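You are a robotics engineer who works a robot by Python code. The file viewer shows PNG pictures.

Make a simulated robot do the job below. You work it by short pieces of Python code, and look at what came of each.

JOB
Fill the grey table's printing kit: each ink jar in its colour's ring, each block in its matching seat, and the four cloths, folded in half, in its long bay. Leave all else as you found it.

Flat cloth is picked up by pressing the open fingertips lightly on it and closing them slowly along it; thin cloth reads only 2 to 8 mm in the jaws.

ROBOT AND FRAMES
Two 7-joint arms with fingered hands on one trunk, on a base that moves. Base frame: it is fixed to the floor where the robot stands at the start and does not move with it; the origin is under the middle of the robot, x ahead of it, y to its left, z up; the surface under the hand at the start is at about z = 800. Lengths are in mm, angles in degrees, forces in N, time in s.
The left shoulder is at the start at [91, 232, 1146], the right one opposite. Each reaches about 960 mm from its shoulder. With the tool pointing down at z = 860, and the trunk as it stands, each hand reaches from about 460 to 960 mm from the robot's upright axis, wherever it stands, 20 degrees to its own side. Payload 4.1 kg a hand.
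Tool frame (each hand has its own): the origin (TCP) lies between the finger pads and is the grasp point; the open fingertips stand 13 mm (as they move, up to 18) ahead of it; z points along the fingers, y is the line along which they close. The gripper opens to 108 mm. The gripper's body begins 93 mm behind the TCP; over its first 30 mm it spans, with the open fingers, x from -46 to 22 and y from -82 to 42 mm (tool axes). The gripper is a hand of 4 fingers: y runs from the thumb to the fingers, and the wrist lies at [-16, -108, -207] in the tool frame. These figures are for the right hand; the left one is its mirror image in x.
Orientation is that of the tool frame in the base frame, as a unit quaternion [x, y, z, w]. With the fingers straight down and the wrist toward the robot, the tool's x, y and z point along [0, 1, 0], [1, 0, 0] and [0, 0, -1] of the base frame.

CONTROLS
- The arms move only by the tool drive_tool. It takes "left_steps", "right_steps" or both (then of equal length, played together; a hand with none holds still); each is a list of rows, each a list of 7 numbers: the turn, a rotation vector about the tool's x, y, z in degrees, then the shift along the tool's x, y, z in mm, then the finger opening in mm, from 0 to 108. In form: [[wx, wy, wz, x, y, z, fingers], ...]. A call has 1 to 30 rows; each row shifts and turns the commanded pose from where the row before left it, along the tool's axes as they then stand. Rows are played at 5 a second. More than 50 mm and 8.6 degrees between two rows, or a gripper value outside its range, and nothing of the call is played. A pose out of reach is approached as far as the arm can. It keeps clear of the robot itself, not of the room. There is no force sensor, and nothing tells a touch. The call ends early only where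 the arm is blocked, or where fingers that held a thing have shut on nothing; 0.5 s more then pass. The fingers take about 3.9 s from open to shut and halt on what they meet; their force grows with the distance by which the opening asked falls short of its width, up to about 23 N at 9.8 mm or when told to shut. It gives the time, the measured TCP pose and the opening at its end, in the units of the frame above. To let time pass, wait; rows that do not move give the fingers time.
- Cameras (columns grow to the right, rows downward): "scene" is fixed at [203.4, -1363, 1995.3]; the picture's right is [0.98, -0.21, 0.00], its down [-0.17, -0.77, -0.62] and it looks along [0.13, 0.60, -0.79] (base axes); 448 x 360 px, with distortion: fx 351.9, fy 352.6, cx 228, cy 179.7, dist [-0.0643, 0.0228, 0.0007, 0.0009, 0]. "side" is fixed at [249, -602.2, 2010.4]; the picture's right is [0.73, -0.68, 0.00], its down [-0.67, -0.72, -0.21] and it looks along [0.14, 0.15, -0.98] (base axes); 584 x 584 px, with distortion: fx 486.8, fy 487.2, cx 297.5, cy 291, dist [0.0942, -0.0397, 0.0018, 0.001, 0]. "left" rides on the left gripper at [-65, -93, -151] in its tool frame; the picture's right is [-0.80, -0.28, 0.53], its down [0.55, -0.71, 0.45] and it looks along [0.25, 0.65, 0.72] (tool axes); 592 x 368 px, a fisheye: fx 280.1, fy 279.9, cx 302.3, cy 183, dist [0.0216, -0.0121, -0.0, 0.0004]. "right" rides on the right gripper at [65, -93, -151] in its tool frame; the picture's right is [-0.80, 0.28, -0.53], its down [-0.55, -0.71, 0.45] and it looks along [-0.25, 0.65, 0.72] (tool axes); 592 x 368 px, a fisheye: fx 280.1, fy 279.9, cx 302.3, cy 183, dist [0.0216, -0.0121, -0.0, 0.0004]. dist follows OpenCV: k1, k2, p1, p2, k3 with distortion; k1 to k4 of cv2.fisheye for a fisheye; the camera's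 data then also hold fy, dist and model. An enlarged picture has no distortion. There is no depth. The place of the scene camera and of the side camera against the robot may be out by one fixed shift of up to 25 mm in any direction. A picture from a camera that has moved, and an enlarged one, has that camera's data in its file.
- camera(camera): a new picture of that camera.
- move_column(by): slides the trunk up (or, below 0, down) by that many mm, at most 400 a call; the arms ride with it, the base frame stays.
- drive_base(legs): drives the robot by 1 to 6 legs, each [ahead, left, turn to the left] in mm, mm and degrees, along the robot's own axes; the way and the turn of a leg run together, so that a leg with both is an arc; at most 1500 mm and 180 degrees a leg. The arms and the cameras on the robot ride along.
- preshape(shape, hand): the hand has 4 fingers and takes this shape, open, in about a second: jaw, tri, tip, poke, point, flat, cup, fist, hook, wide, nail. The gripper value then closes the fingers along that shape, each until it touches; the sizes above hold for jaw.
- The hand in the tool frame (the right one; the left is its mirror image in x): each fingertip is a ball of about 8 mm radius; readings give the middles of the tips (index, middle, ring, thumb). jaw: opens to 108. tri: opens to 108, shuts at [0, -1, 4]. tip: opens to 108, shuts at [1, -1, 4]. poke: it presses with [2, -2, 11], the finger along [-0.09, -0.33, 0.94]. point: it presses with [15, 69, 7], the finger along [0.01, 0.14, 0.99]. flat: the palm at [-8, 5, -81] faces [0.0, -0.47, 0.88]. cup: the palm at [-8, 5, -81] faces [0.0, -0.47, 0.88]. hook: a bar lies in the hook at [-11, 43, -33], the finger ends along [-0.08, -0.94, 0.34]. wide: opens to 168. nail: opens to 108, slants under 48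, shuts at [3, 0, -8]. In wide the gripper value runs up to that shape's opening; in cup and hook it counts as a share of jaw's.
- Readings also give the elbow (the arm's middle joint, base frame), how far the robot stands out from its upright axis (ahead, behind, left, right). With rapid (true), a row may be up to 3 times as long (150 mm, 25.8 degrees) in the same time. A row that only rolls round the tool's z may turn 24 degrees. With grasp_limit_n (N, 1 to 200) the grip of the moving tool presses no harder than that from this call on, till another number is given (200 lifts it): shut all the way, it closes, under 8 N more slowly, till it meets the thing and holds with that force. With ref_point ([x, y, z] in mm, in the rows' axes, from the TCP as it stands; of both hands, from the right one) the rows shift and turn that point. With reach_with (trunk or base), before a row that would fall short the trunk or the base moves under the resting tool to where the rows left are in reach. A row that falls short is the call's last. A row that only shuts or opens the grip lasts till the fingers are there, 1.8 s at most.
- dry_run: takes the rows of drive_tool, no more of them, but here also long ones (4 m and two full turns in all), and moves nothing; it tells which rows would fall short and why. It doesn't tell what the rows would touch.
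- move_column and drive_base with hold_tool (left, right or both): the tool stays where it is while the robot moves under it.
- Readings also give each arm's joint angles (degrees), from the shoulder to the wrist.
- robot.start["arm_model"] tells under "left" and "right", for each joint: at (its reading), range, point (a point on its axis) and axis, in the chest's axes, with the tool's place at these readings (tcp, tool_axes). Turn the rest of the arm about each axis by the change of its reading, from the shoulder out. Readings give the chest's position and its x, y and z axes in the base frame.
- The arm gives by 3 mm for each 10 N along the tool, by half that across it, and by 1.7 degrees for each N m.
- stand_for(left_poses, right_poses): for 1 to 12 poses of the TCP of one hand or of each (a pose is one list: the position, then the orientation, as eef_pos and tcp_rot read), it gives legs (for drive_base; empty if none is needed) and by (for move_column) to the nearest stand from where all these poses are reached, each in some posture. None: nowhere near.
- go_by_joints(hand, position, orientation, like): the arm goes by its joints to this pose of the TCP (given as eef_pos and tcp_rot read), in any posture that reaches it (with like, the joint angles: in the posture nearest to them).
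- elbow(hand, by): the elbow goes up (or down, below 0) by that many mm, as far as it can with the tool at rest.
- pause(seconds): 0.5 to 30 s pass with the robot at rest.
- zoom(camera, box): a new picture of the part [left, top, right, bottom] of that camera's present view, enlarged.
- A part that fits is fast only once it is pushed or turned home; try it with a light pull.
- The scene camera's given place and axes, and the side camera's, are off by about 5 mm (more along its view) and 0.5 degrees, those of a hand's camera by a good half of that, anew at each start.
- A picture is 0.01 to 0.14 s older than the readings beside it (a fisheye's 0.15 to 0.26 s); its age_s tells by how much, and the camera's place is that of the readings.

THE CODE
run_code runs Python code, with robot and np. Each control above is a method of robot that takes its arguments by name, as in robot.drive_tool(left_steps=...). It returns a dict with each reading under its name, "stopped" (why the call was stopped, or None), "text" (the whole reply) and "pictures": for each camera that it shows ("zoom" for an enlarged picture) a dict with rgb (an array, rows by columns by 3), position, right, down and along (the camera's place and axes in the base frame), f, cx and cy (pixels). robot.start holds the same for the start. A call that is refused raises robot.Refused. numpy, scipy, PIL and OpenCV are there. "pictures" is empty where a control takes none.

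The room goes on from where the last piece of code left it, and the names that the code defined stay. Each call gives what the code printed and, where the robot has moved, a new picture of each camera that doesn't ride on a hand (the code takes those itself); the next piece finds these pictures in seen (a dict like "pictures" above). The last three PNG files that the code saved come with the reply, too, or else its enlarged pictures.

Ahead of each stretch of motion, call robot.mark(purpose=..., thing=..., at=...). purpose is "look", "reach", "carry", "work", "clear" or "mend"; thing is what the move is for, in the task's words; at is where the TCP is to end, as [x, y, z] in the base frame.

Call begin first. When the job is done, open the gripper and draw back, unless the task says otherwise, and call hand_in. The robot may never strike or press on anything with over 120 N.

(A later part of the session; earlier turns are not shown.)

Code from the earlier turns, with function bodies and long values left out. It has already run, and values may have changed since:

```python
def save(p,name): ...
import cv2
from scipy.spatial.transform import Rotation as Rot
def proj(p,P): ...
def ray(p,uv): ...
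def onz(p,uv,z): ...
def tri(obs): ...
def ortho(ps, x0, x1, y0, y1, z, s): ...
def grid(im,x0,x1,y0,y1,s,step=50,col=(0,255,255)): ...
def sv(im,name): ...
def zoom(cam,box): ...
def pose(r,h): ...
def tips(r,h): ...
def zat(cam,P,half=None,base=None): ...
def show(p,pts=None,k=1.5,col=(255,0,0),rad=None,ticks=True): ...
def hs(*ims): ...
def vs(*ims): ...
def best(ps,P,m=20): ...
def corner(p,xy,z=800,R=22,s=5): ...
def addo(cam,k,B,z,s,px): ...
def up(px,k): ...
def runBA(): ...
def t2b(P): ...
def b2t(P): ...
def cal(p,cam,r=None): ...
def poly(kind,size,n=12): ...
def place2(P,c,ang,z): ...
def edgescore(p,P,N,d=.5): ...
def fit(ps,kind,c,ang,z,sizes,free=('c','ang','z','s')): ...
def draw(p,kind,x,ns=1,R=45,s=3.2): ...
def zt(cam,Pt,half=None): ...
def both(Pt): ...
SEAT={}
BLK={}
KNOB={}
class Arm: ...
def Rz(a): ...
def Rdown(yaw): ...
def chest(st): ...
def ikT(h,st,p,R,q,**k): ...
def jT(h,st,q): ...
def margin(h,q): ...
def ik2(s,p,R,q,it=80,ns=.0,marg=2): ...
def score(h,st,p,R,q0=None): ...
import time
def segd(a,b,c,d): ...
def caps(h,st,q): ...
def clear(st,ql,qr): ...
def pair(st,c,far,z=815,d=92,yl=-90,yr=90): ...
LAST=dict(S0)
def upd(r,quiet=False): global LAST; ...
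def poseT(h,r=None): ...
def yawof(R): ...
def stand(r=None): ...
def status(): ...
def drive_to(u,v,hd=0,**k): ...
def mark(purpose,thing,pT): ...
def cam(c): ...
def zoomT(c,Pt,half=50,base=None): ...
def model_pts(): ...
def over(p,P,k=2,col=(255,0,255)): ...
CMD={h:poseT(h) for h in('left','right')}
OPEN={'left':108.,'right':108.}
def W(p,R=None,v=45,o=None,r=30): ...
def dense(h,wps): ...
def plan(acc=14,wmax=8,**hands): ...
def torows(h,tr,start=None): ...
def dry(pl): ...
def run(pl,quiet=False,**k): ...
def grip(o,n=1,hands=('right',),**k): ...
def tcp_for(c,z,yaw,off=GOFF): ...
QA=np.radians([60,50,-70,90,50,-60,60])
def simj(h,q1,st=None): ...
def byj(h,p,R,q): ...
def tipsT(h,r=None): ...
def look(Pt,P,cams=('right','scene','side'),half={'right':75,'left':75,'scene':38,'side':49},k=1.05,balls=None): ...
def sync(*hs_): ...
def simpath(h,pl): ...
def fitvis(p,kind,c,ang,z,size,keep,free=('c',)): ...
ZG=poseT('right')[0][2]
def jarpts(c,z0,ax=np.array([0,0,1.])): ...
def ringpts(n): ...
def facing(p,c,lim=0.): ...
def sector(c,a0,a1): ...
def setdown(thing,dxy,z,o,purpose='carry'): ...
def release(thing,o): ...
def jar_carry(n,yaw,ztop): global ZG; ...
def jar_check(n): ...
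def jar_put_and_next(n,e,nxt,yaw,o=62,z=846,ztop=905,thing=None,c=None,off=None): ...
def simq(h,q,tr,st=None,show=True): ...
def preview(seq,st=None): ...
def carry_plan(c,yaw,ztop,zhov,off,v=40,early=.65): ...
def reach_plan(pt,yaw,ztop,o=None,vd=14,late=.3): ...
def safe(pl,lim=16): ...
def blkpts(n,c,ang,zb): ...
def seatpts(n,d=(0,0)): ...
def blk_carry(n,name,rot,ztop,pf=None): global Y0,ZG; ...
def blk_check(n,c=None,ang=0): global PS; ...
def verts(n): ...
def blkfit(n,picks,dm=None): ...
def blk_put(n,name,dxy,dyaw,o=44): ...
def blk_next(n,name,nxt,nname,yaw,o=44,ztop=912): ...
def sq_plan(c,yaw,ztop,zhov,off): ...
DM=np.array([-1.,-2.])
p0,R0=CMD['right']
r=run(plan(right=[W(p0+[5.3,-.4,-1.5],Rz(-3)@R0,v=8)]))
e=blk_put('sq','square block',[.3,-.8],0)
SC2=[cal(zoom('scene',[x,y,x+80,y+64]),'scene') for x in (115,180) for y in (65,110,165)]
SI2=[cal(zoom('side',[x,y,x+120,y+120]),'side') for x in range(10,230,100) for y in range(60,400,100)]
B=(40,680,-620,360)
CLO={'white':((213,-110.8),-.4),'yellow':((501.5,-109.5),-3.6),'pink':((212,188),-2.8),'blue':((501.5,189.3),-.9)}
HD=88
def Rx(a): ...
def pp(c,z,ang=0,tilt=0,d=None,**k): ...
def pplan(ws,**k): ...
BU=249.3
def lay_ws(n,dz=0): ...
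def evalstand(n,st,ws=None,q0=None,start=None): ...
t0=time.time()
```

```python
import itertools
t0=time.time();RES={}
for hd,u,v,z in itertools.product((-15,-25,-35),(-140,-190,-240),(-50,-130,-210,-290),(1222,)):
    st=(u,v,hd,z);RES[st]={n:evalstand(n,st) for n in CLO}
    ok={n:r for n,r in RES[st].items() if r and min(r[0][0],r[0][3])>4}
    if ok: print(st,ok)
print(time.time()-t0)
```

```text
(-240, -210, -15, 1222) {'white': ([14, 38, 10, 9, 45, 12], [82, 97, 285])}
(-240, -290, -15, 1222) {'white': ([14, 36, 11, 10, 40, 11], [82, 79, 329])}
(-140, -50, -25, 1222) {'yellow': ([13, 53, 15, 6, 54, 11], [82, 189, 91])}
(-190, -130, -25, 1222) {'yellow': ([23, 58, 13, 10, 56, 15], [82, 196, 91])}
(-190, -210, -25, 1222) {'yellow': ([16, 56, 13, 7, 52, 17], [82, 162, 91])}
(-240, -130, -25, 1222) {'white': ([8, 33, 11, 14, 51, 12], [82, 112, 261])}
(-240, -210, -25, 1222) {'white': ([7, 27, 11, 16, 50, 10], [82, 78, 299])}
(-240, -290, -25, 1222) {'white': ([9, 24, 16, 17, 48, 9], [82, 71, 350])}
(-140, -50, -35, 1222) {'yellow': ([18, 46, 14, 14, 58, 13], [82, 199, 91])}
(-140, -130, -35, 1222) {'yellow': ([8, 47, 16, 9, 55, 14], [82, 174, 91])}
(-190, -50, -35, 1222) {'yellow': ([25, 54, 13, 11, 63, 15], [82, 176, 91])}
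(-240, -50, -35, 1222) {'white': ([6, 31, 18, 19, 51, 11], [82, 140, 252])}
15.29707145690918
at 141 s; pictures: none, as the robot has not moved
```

```python
def lay_ws(n,dz=0):
    c,a=CLO[n]
    return [pp(c,938,a,v=25,r=30),pp((BU+8,-330),936,0,v=35,r=50),pp((BU,-450),900,0,8,v=20,r=40),pp((BU,-530),842+dz,0,20,v=14)]
def val(r):
    if r is None: return -50
    o,c=r;return min(o[0],o[3],(min(o[1],o[4])-12)*.8,(26-max(o[2],o[5]))*1.2,c[1]/3,c[2]/5)
t0=time.time();rng=np.random.default_rng(0);bestA=(-99,None);cur=np.array([-215,-200,-20,1240.])
for i in range(150):
    st=cur+rng.normal(size=4)*[15,35,3,35]*(1 if i<90 else .5)*(i>0);st[3]=np.clip(st[3],1150,1400)
    v_=min(val(evalstand('white',st)),val(evalstand('yellow',st)))
    if v_>=bestA[0]: bestA=(v_,st);cur=st
print(bestA,[evalstand(n,bestA[1]) for n in('white','yellow')],time.time()-t0)
```

```text
(11, array([-196.1, -167.8,  -19.1, 1311. ])) [([11, 28, 12, 11, 42, 13], [82, 82, 274]), ([19, 60, 14, 14, 48, 16], [82, 165, 91])] 35.702857971191406
at 141 s; pictures: none, as the robot has not moved
```

```python
STA=(-196,-170,-19,1311)
for sh in(90,120,150,180,210):
    for n in('pink','blue'):
        c,a=CLO[n];CLO['x']=((c[0],c[1]-sh),a);print(sh,n,evalstand('x',STA),'(wall less %d at the grasp)'%sh)
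del CLO['x']
for n in('white','yellow'):
    c,a=CLO[n]
    for h,w in zip(('left','right'),pp(c,812,a)):
        s,q=score(h,STA,w['p'],w['R'],QA);print(n,h,int(s),np.degrees(q).round(),jT(h,STA,q)[3].round())
```

```text
90 pink ([2, 0, 22, 7, 45, 12], [82, 51, 228]) (wall less 90 at the grasp)
90 blue None (wall less 90 at the grasp)
120 pink ([2, 2, 43, 12, 44, 13], [82, 35, 251]) (wall less 120 at the grasp)
120 blue None (wall less 120 at the grasp)
150 pink ([2, 0, 54, 11, 43, 13], [82, 30, 273]) (wall less 150 at the grasp)
150 blue None (wall less 150 at the grasp)
180 pink ([10, 20, 13, 11, 43, 12], [82, 39, 227]) (wall less 180 at the grasp)
180 blue None (wall less 180 at the grasp)
210 pink ([10, 22, 11, 11, 43, 13], [82, 49, 236]) (wall less 210 at the grasp)
210 blue None (wall less 210 at the grasp)
white left 24 [ 33.  66. -77. 120.  53. -29.  -6.] [ 216.  283. 1178.]
white right 31 [ 45.  16. -92. 113.  42. -52.  -0.] [  50. -547. 1046.]
yellow left 14 [ 50.  35. -41.  44.  94. -66. -76.] [ 300.   76. 1135.]
yellow right 14 [ 63.  -9. -70.  46.  88. -52. -53.] [ 146. -382. 1134.]
at 141 s; pictures: none, as the robot has not moved
```

```python
mark('clear','square block',CMD['right'][0]+[0,0,88])
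r=upd(robot.move_column(by=88))
gw=pp(CLO['white'][0],812,CLO['white'][1])
mark('reach','white cloth',gw[1]['p'])
r=drive_to(*STA[:3]);sync()
def reach_pair(n,zh=835,o=56,mid=None):
    c,a=CLO[n];hv=pp(c,zh+35,a,o=o,r=20);en=pp(c,zh,a,v=16)
    return pplan(([mid] if mid else [])+[hv,en])
mid=(W([350,-90,960],-95,o=56,r=60),W([215,-400,915],90,o=56,r=(80,120)))
pl=reach_pair('white',mid=mid)
def check(pl):
    Q={h:simq(h,np.radians(LAST[h+'_joint angles']),pl[h]) for h in pl}
    if len(Q)==2: print('  clear arm/torso/wall',np.array([clear(stand(),a,b) for a,b in zip(Q['left'],Q['right'])]).min(0))
    d=robot.dry_run(**{h+'_steps':torows(h,t if len(t)<=30 else t[1::2][:-1]+t[-1:]) for h,t in pl.items()});print('  ',d['text'].split('\n')[0][:400])
    return Q
Q=check(pl)
im,ps=look([250,-760,840],np.zeros((0,3)),cams=('scene','side'),half={'scene':55,'side':100},k=1.5);sv(im,'a.png')
```

```text
t 142.9 stand [-201.1 -384.3    0.1 1309. ]
  left [ 331.2 -109.9 1067.7] yaw -89.8 z [ 0.  -0.1] open 107.7 q [ 54.  79. -53. 118. 115. -61. -47.] elb [  62.  194. 1315.]
  right [ 179.6 -644.4  940.4] yaw 102.9 z [ 0.  -0.1] open 37.0 q [ 20.  76. -40. 136.  95. -60. -52.] elb [ -23. -984. 1219.]
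leg [-30.2 213.2] -19.15
t 145.1 stand [-198.5 -172.9  -18.7 1309.1]
  left [ 394.1  -85.8 1067.7] yaw -108.8 z [-0.  -0.1] open 107.7 q [ 54.  79. -53. 118. 115. -61. -47.] elb [ 239.  289. 1315.]
  right [  76.4 -541.4  940.9] yaw 83.8 z [ 0.  -0.1] open 37.0 q [ 20.  76. -40. 136.  95. -60. -52.] elb [-226. -797. 1219.]
  n 16 step [2. 1. 2. 2. 7. 4. 6.] min [ 29.  66. -68. 118.  58. -61. -47.] max [ 54.  79. -53. 128. 115. -35.  -9.] err 0.3
  n 16 step [4. 7. 3. 3. 6. 2. 5.] min [ 20.  12. -78. 116.  42. -73. -52.] max [ 38.  76. -40. 136.  95. -60. -10.] err 0.3
  clear arm/torso/wall [ 82  86 263]
   every row is in reach
at 145 s; pictures: scene, side, a.png
```

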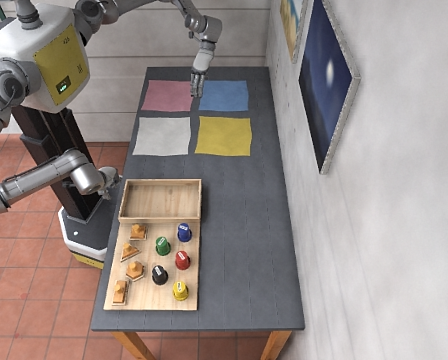

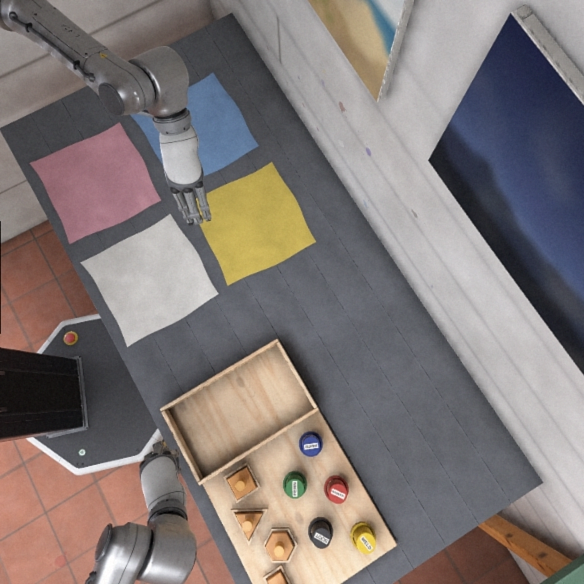

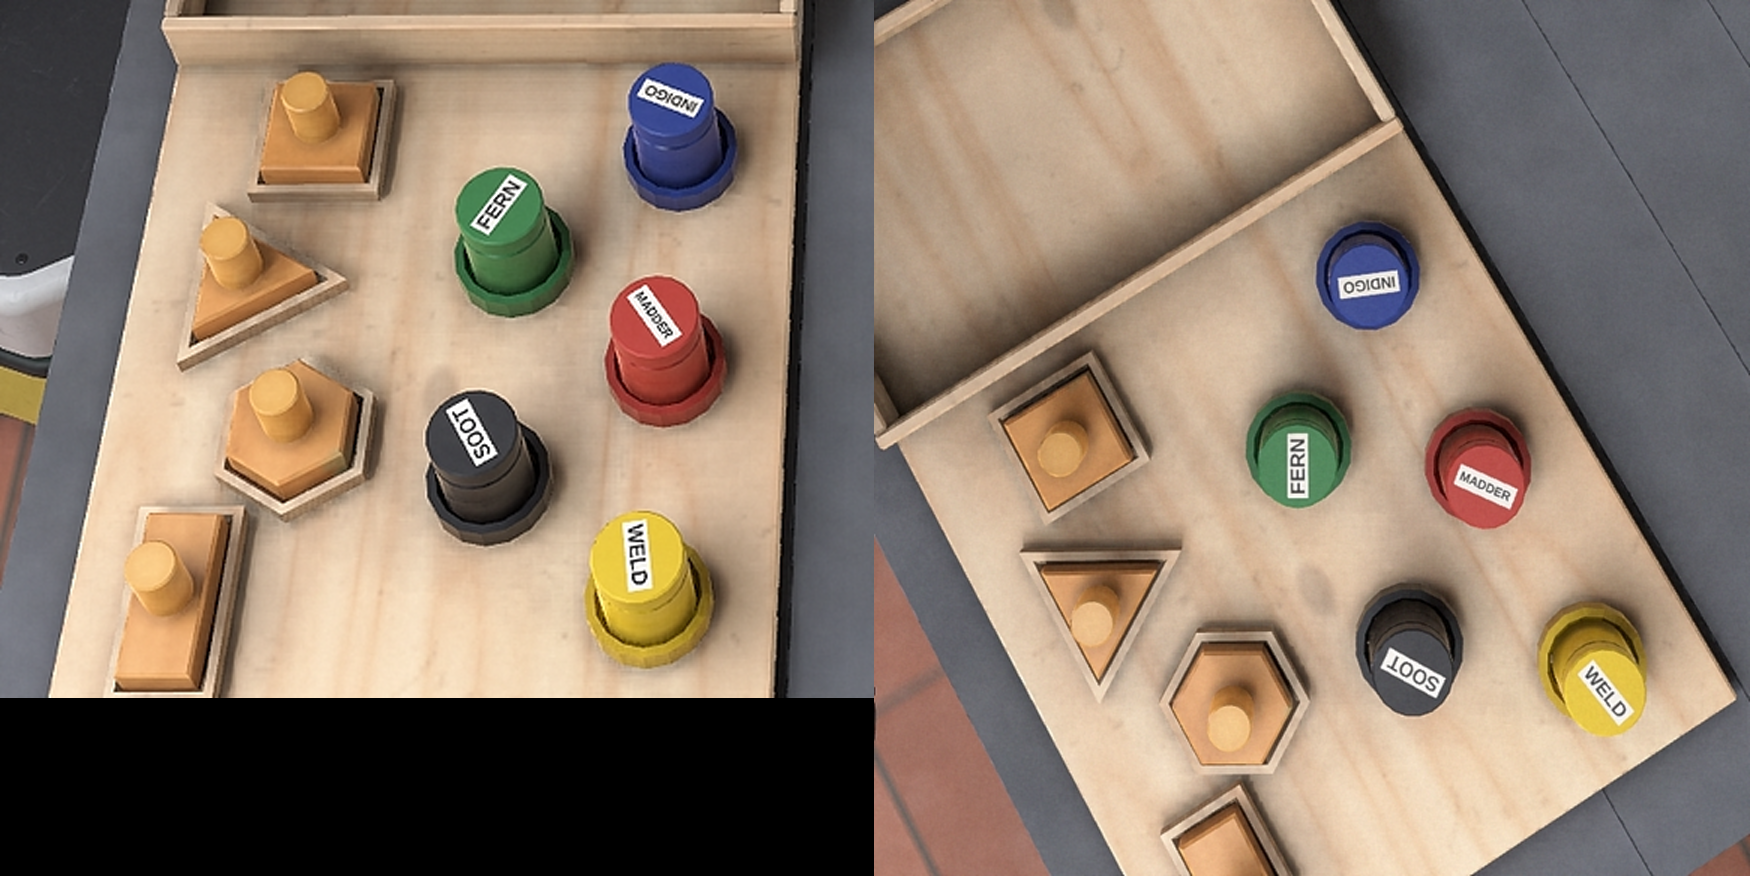

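```python
mark('reach','white cloth',gw[1]['p'])
r=upd(robot.preshape(shape='jaw',hand='right'),True);OPEN['right']=108.;sync()
pl=reach_pair('white',zh=826,mid=mid);Q=check(pl)
r=run(pl);print(r['left_fingertips'],r['right_fingertips'])
def look2(k=1.5):
    ims=[]
    for h in('left','right'):
        p=zoomT(h,poseT(h)[0]+[0,0,-5],110);im=over(p,np.zeros((0,3)),k)
        for b in tipsT(h):
            uv=(proj(p,b)+.5)*k-.5;rr=8*p['f']*k/((b-p['position'])@p['along']);cv2.circle(im,(int(uv[0]*16),int(uv[1]*16)),int(rr*16),(0,255,0),1,cv2.LINE_AA,4)
        ims.append(im)
    return hs(*ims)
sv(look2(),'a.png')
im,ps=look([213,-110,810],np.zeros((0,3)),cams=('scene','side'),half={'scene':50,'side':100},k=1.5);sv(im,'b.png')
```

```text
n 16 step [2. 1. 2. 2. 7. 4. 6.] min [ 29.  66. -68. 118.  58. -61. -47.] max [ 54.  79. -53. 128. 115. -35.  -9.] err 0.3
  n 16 step [4. 7. 3. 3. 6. 2. 5.] min [ 20.  12. -78. 114.  41. -72. -52.] max [ 37.  76. -40. 136.  95. -60. -11.] err 0.3
  clear arm/torso/wall [ 82  91 263]
   every row is in reach
  left err [0.6 0.6 0. ] [-0.1  0.2  0.1]
  right err [-0.1  1.   0.4] [0.  0.  0.1]
t 150.3 stand [-198.5 -173.   -18.7 1309. ]
  left [ 301.6 -110.9  826. ] yaw -90.3 z [-0.2 -0.1] open 55.6 q [ 28.  66. -67. 122.  58. -35. -11.] elb [ 195.  290. 1166.]
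  right [ 124.9 -109.2  826.4] yaw 89.7 z [0. 0.] open 55.9 q [ 31.  12. -78. 115.  41. -68. -13.] elb [ -18. -520.  986.]
[[-7.8, 35.8, 4.4], [10.7, 35.4, 3.4], [27.1, 36.0, -0.6], [3.4, -35.6, 3.1]] [[8.7, 35.1, 3.7], [-10.3, 35.2, 6.1], [-27.5, 36.4, 1.1], [-4.7, -35.8, 2.2]]
at 150 s; pictures: scene, side, a.png, b.png
```

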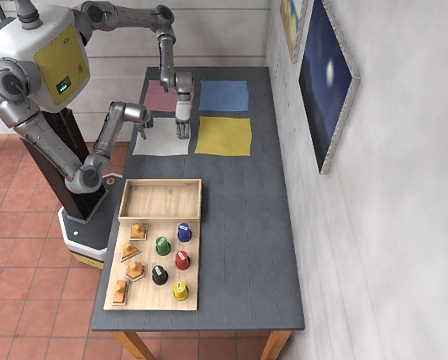

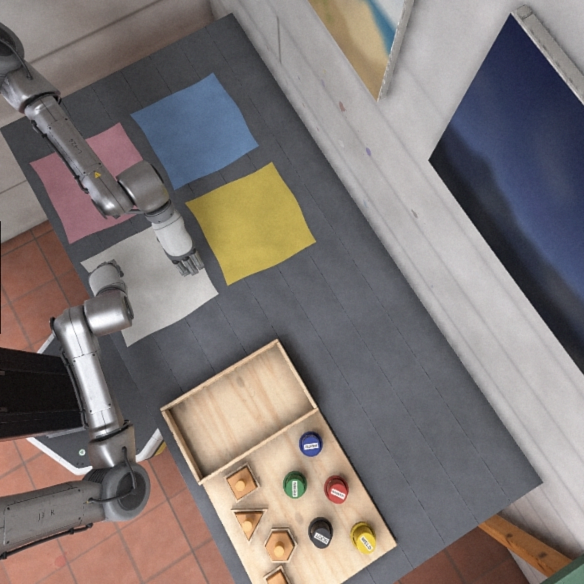

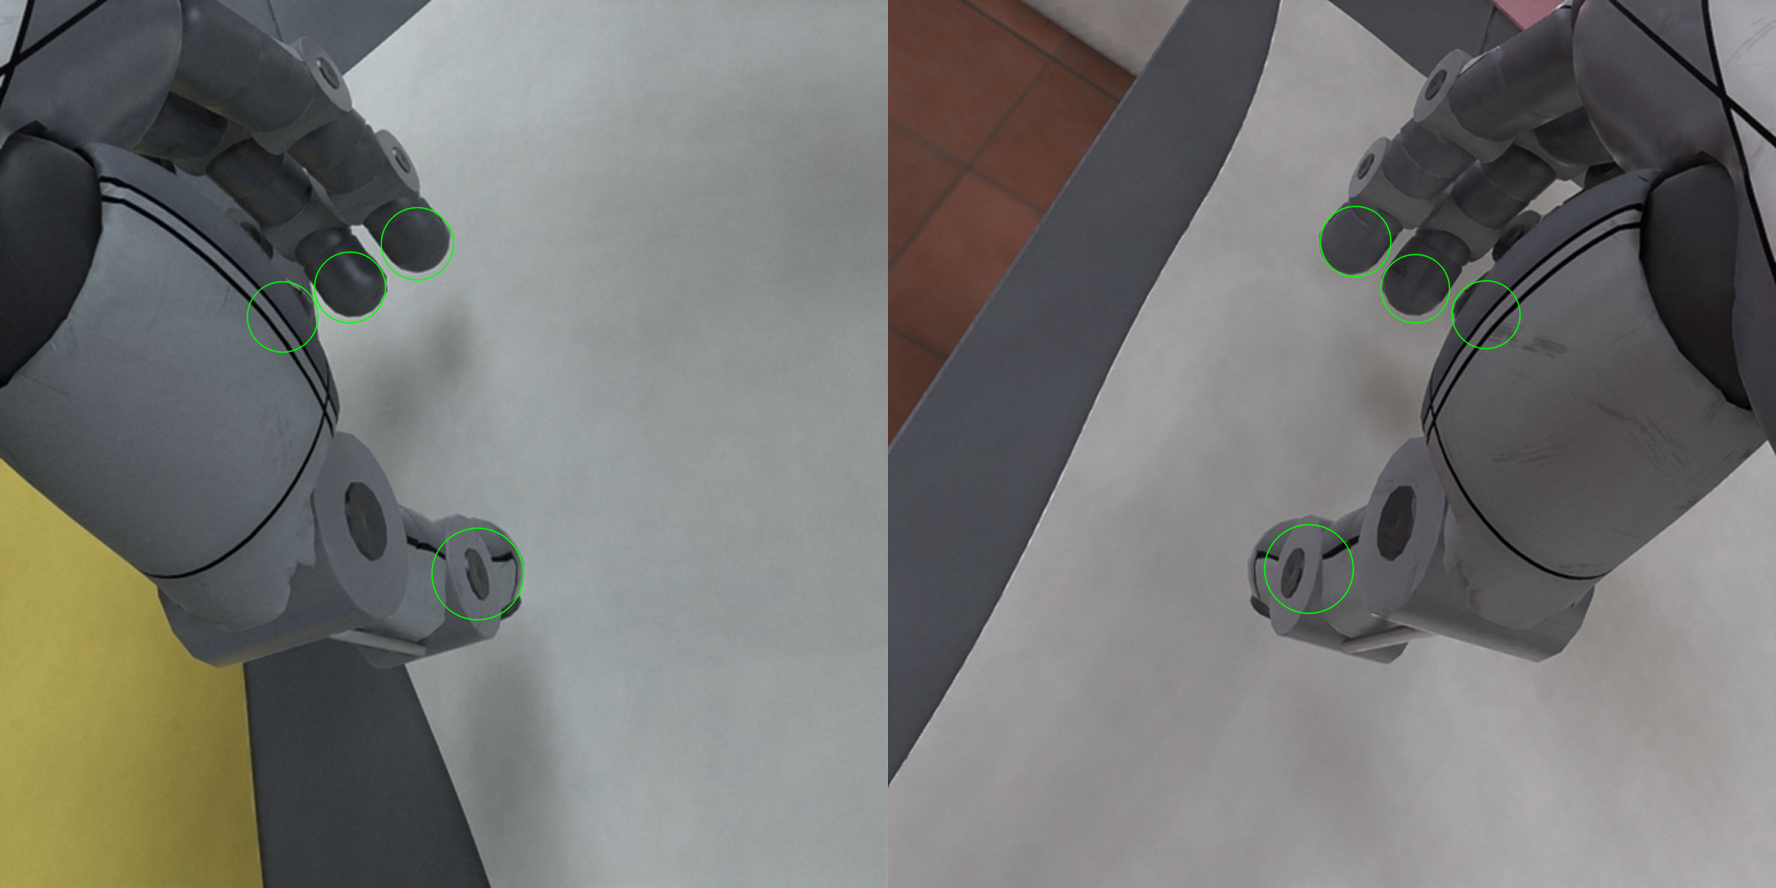

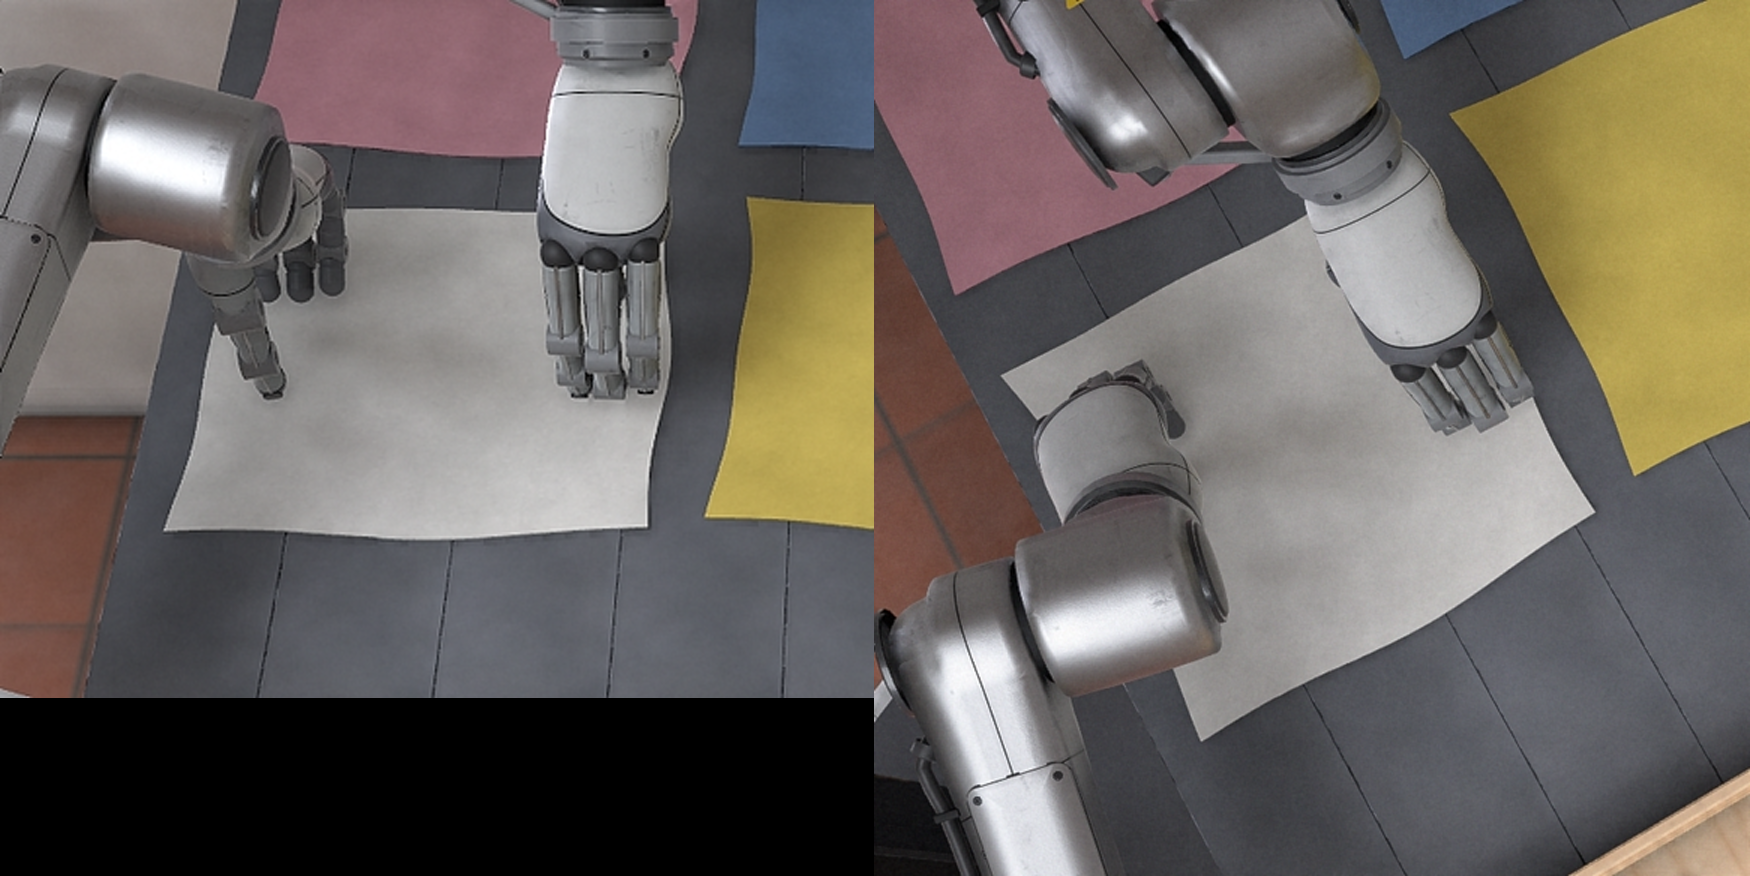

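```python
sync();c,a=CLO['white']
mark('reach','white cloth',pp(c,811.5,a)[1]['p'])
r=run(pplan([pp(c,811.5,a,v=5)]));print(r['left_fingertips'],r['right_fingertips'])
for h in('left','right'):print(h,tipsT(h)[:,2])
sv(look2(),'a.png')
```

```text
left err [ 0.  -1.2  1.7] [-0.2 -0.3  0.1]
  right err [0.1 0.6 1.8] [ 0.2 -0.1  0.1]
t 151.7 stand [-198.5 -173.   -18.7 1309.1]
  left [ 301.  -112.6  813.2] yaw -90.3 z [ 0.3 -0.2] open 55.9 q [ 27.  65. -67. 121.  56. -34. -11.] elb [ 193.  286. 1156.]
  right [ 125.1 -109.6  813.3] yaw 89.7 z [0.1 0.2] open 56.2 q [ 30.  12. -79. 113.  41. -67. -15.] elb [ -21. -520.  984.]
[[-8.1, 35.5, 4.7], [10.7, 35.4, 3.4], [27.1, 36.0, -0.6], [3.4, -35.6, 3.1]] [[7.9, 34.7, 4.1], [-10.0, 34.6, 4.3], [-27.5, 36.4, 1.1], [-3.7, -37.8, 3.4]]
left [808.6 810.  814.  810. ]
right [809.3 809.2 812.4 809.7]
at 152 s; pictures: scene, side, a.png
```

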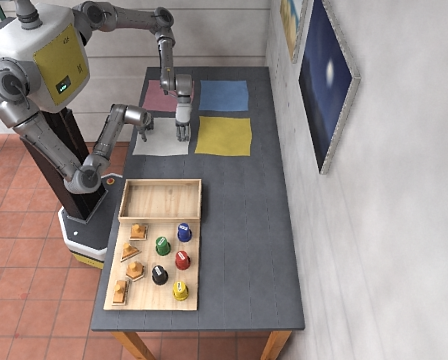

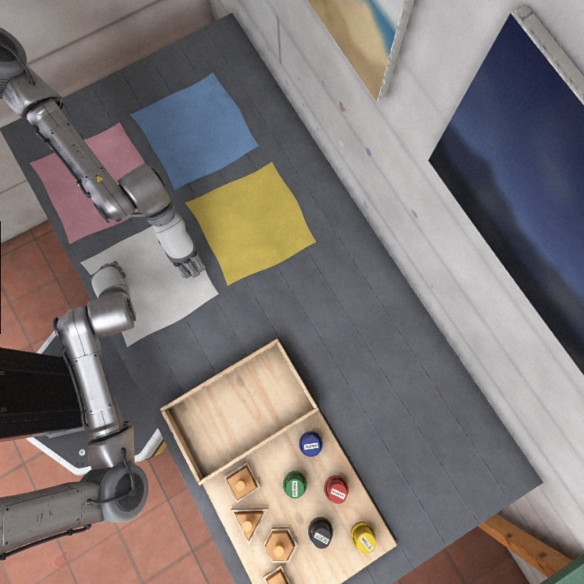

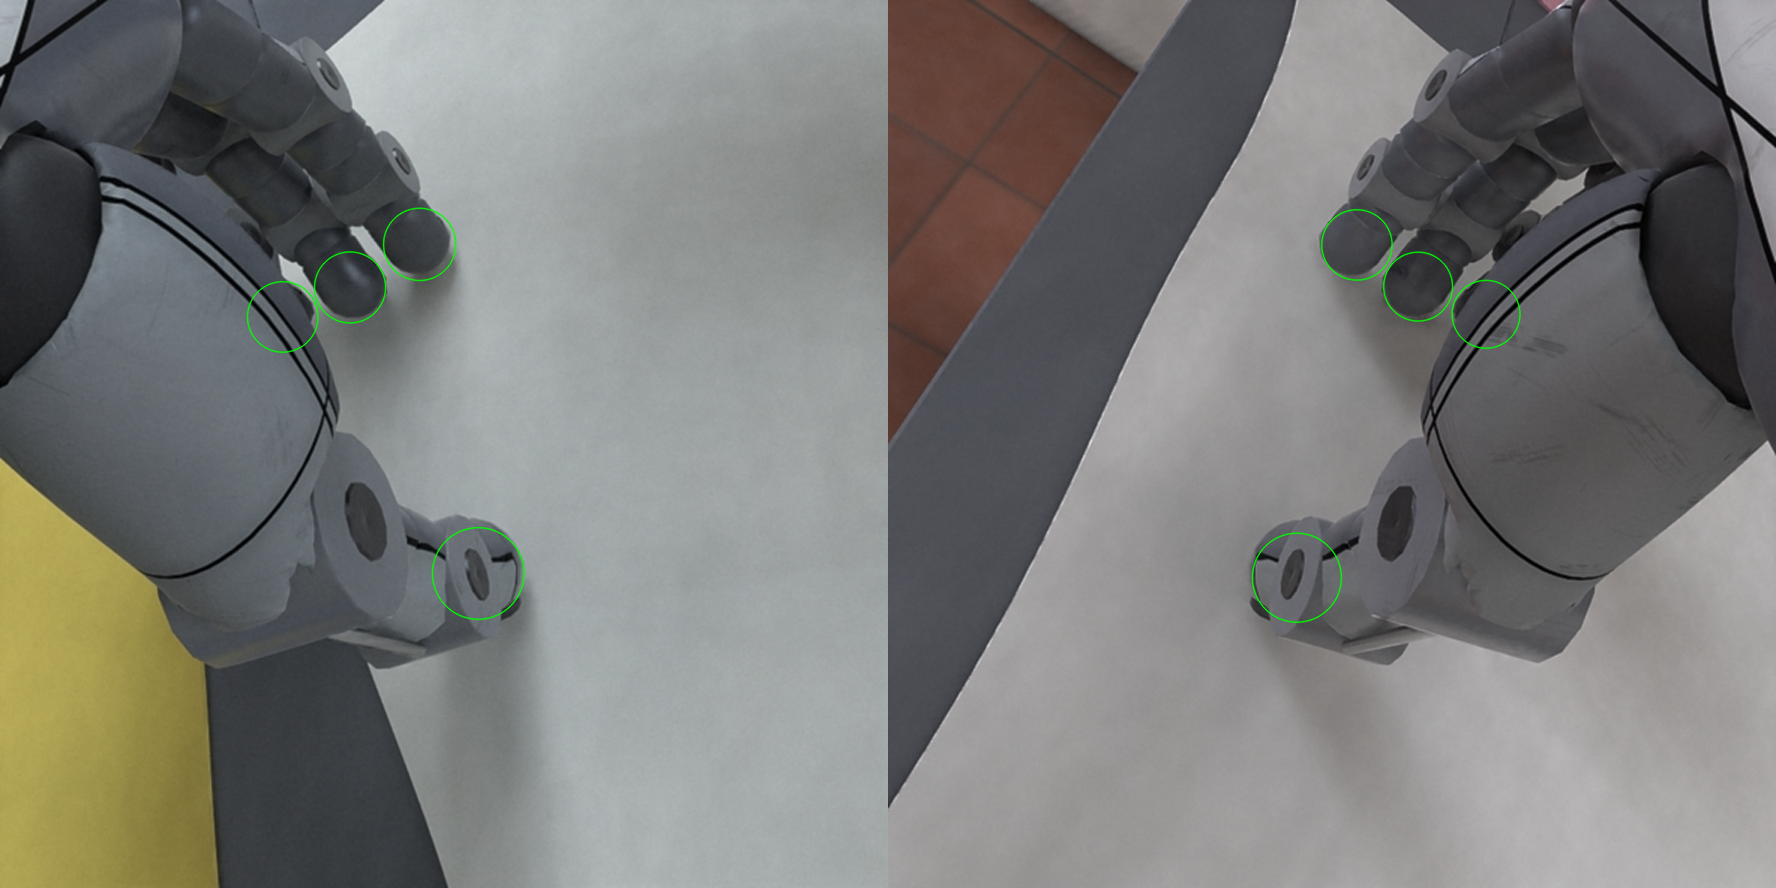

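```python
TT=-1.2
def close_rows(o0,o1,step=4):
    n=int(round((o0-o1)/step));return list(np.linspace(o0,o1,n+1)[1:])
mark('work','white cloth',CMD['right'][0])
pl={h:[(CMD[h][0]+[0,0,-.3],CMD[h][1]@Rx(TT),o) for o in [56]+close_rows(56,28)] for h in('left','right')}
r=run(pl,grasp_limit_n=200);print(r['left_fingertips'],r['right_fingertips'])
sv(look2(),'a.png')
def plan_view(B,z=802.6,s=2.2,name='b.png',step=50):
    ims=[]
    for cm in('side','scene'):
        b=cam(cm);q=cal(b,cm);uv=proj(q,np.array([[x,y,z] for x in B[:2] for y in B[2:]]));lo,hi=uv.min(0)-4,uv.max(0)+4
        H,Wd=b['rgb'].shape[:2];lo=np.maximum(lo,0);hi=np.minimum(hi,[Wd,H])
        p=cal(zoom(cm,[*lo,*hi]),cm);ims.append(grid(ortho(p,*B,z,s),*B,s,step))
    sv(hs(*ims),name)
plan_view((40,400,-280,60))
```

```text
STOPPED: stopped in row 8 (right hand): the held thing left the tool; the commanded pose is now the measured one 
 t: 155.2
left_eef_pos: [271.1, -172.2, 813.3]
left_tcp_rot: [0.994, -0.107, 0.001, 0.012]
left_opening: 24.8
left_shape: jaw
left_fingertips: [[-8.7, 18.1, 3.9], [9.6, 22.0, 3.5], [27.3, 15.9, 0.1], [0.7, -17.3, 3.1]]
left_joint angles: [26.9, 65.0, -67.3, 120.7, 57.1, -32.6, -12.1]
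left_elbow: [246.0, 243.0, 1157.0]
right_eef_pos: [99.6, -133.2, 814.2]
right_tcp_rot: [0.107, 0.994, 0.01, 0.001]
right_opening: 30.2
right_shape: jaw
right_fingertips: [[9.6, 25.9, 5.0], [-10.1, 21.4, 4.9], [-27.7, 22.9, 1.1], [-2.2, -25.6, 3.6]]
right_joint angles: [30.1, 12.3, -78.3, 113.3, 41.3, -65.9, -15.1]

  left err [-0.1 -0.9  2.1] [-0.2 -0.3  0.1]
  right err [0.  0.5 3. ] [-0.   0.   0.1]
t 155.2 stand [-198.5 -173.   -18.7 1308.9]
  left [ 300.9 -112.3  813.3] yaw -90.3 z [ 0.3 -1.4] open 24.8 q [ 27.  65. -67. 121.  57. -33. -12.] elb [ 190.  289. 1157.]
  right [ 125.  -109.7  814.2] yaw 89.7 z [-0.   1.2] open 30.2 q [ 30.  12. -78. 113.  41. -66. -15.] elb [ -23. -522.  983.]
Traceback (most recent call last):
  File "code61", line 7, in <module>
    r=run(pl,grasp_limit_n=200);print(r['left_fingertips'],r['right_fingertips'])
  File "code17", line 58, in run
    if bad: status();raise RuntimeError('fell short: '+r['text'][:700])
                     ^^^^^^^^^^^^^^^^^^^^^^^^^^^^^^^^^^^^^^^^^^^^^^^^^^
RuntimeError: fell short: t: 155.2
left_eef_pos: [271.1, -172.2, 813.3]
left_tcp_rot: [0.994, -0.107, 0.001, 0.012]
left_opening: 24.8
left_shape: jaw
left_fingertips: [[-8.7, 18.1, 3.9], [9.6, 22.0, 3.5], [27.3, 15.9, 0.1], [0.7, -17.3, 3.1]]
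left_joint angles: [26.9, 65.0, -67.3, 120.7, 57.1, -32.6, -12.1]
left_elbow: [246.0, 243.0, 1157.0]
right_eef_pos: [99.6, -133.2, 814.2]
right_tcp_rot: [0.107, 0.994, 0.01, 0.001]
right_opening: 30.2
right_shape: jaw
right_fingertips: [[9.6, 25.9, 5.0], [-10.1, 21.4, 4.9], [-27.7, 22.9, 1.1], [-2.2, -25.6, 3.6]]
right_joint angles: [30.1, 12.3, -78.3, 113.3, 41.3, -65.9, -15.1]
right_elbow: [-131.0, -506.0, 983.0]
left joints allow a turn about the tool's z of: [180.0, -80.0]
at 155 s; pictures: scene, side
```

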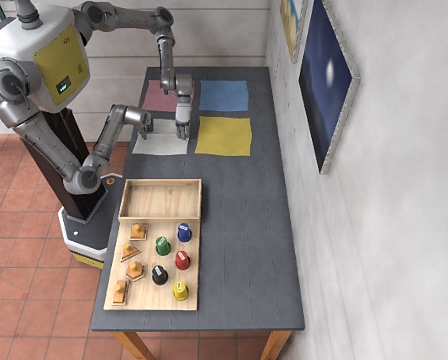

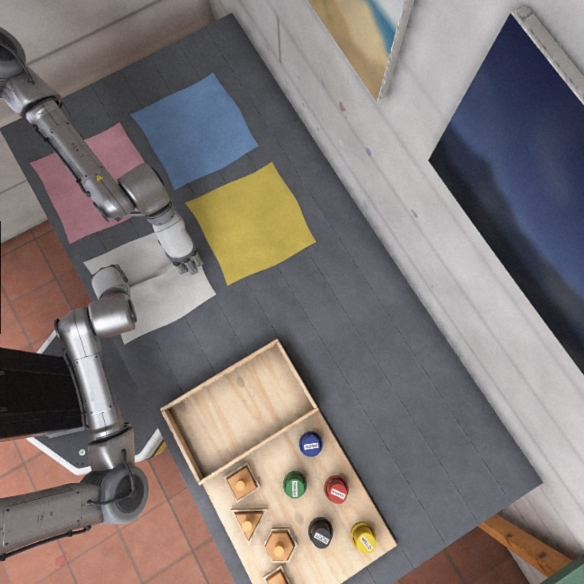

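```python
sv(look2(),'a.png')
def plan_view(B,z=802.6,s=2.2,name='b.png',step=50):
    ims=[]
    for cm in('side','scene'):
        b=cam(cm);q=cal(b,cm);uv=proj(q,np.array([[x,y,z] for x in B[:2] for y in B[2:]]));lo,hi=uv.min(0)-4,uv.max(0)+4
        H,Wd=b['rgb'].shape[:2];lo=np.maximum(lo,0);hi=np.minimum(hi,[Wd,H])
        p=cal(zoom(cm,[*lo,*hi]),cm);ims.append(grid(ortho(p,*B,z,s),*B,s,step))
    sv(hs(*ims),name)
plan_view((40,400,-280,60))
```

```text
at 155 s; pictures: a.png, b.png
```

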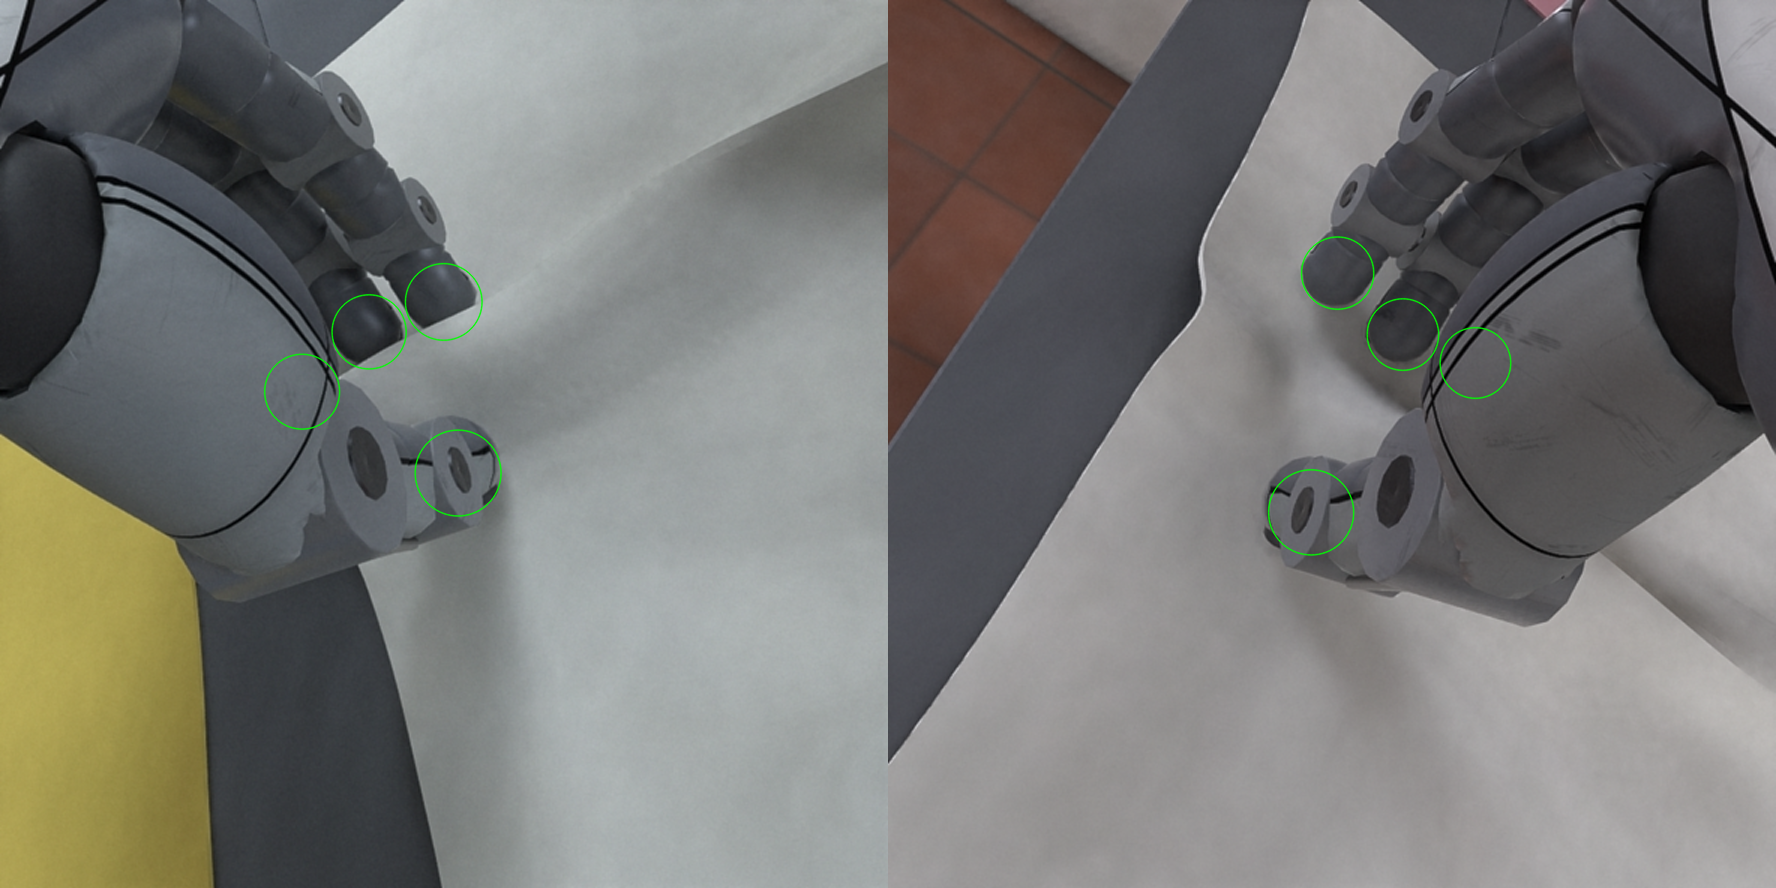

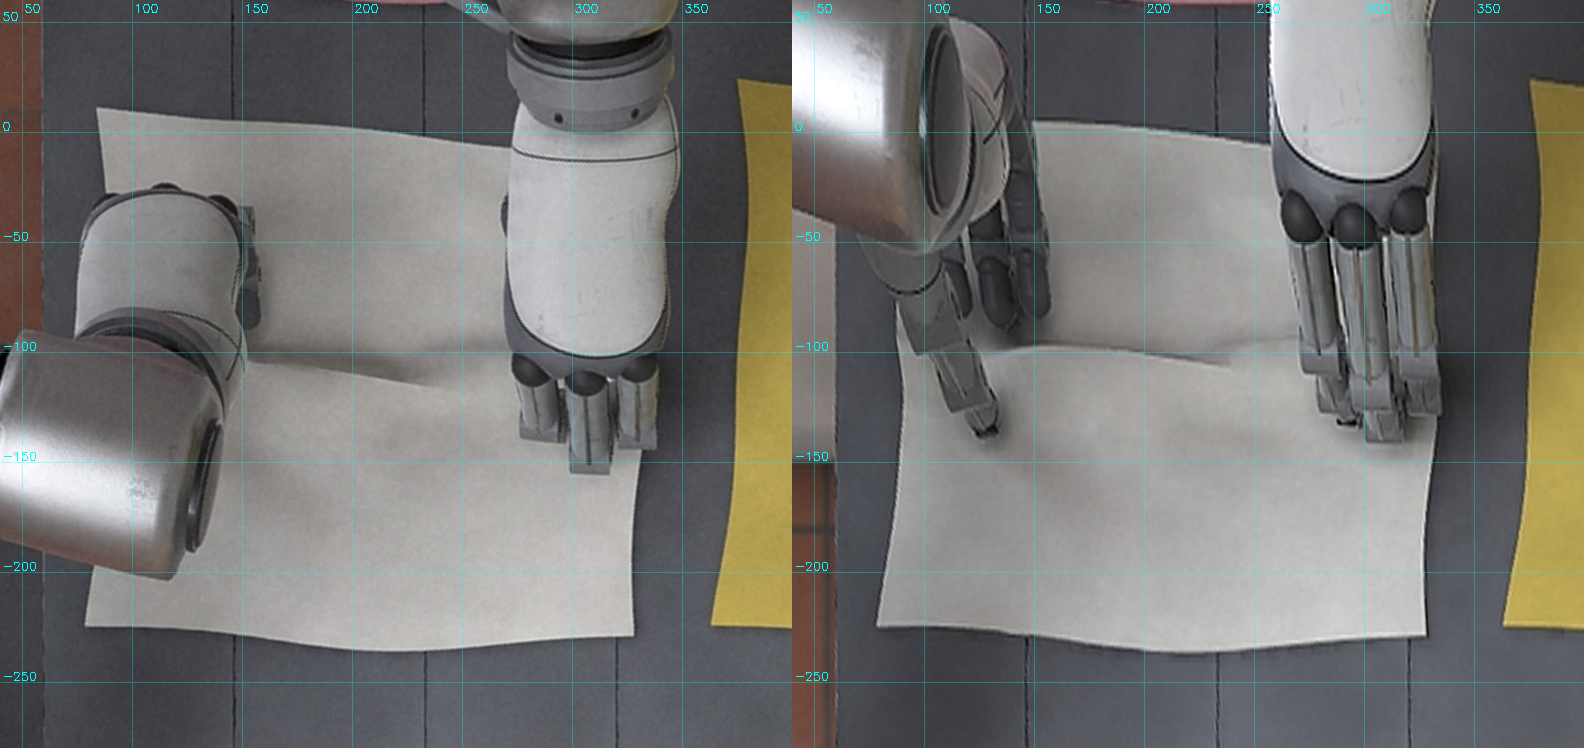

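```python
def close_pair(pz,os_,tries=4):
    """pz: {hand:(p,R)} pressed poses; go on through the openings even if a slip stops the call"""
    for t in range(tries):
        pl={h:[pz[h]+(o,) for o in os_] for h in pz}
        r=robot.drive_tool(**{h+'_steps':torows(h,tr) for h,tr in pl.items()});upd(r,True)
        if not r.get('stopped'):
            for h in pz: CMD[h]=pz[h];OPEN[h]=os_[-1]
            break
        sync();om=max(r['left_opening'],r['right_opening']);os_=[o for o in os_ if o<om-2] or os_[-1:]
    for h in pz: print(h,'err',poseT(h)[0]-pz[h][0],'open',r[h+'_opening'],r[h+'_fingertips'])
    return r
pz={h:(np.r_[CMD[h][0][:2],812.0],Rdown(yawof(CMD[h][1]))@Rx(t)) for h,t in(('left',0.2),('right',-.5))}
r=close_pair(pz,[24,20,16,12,8,4,0,0])
sv(look2(),'a.png');plan_view((40,400,-280,60))
```

```text
left err [0.5 0.1 0.8] open 8.9 [[-9.4, 12.3, 3.5], [9.7, 10.7, 1.7], [27.0, 8.5, -0.1], [-3.6, -1.1, 0.0]]
right err [0.1 0.4 1.2] open 7.8 [[7.1, 9.3, 2.3], [-8.6, 9.8, 4.4], [-27.0, 5.8, 0.1], [2.4, -5.0, -0.6]]
at 158 s; pictures: scene, side, a.png, b.png
```

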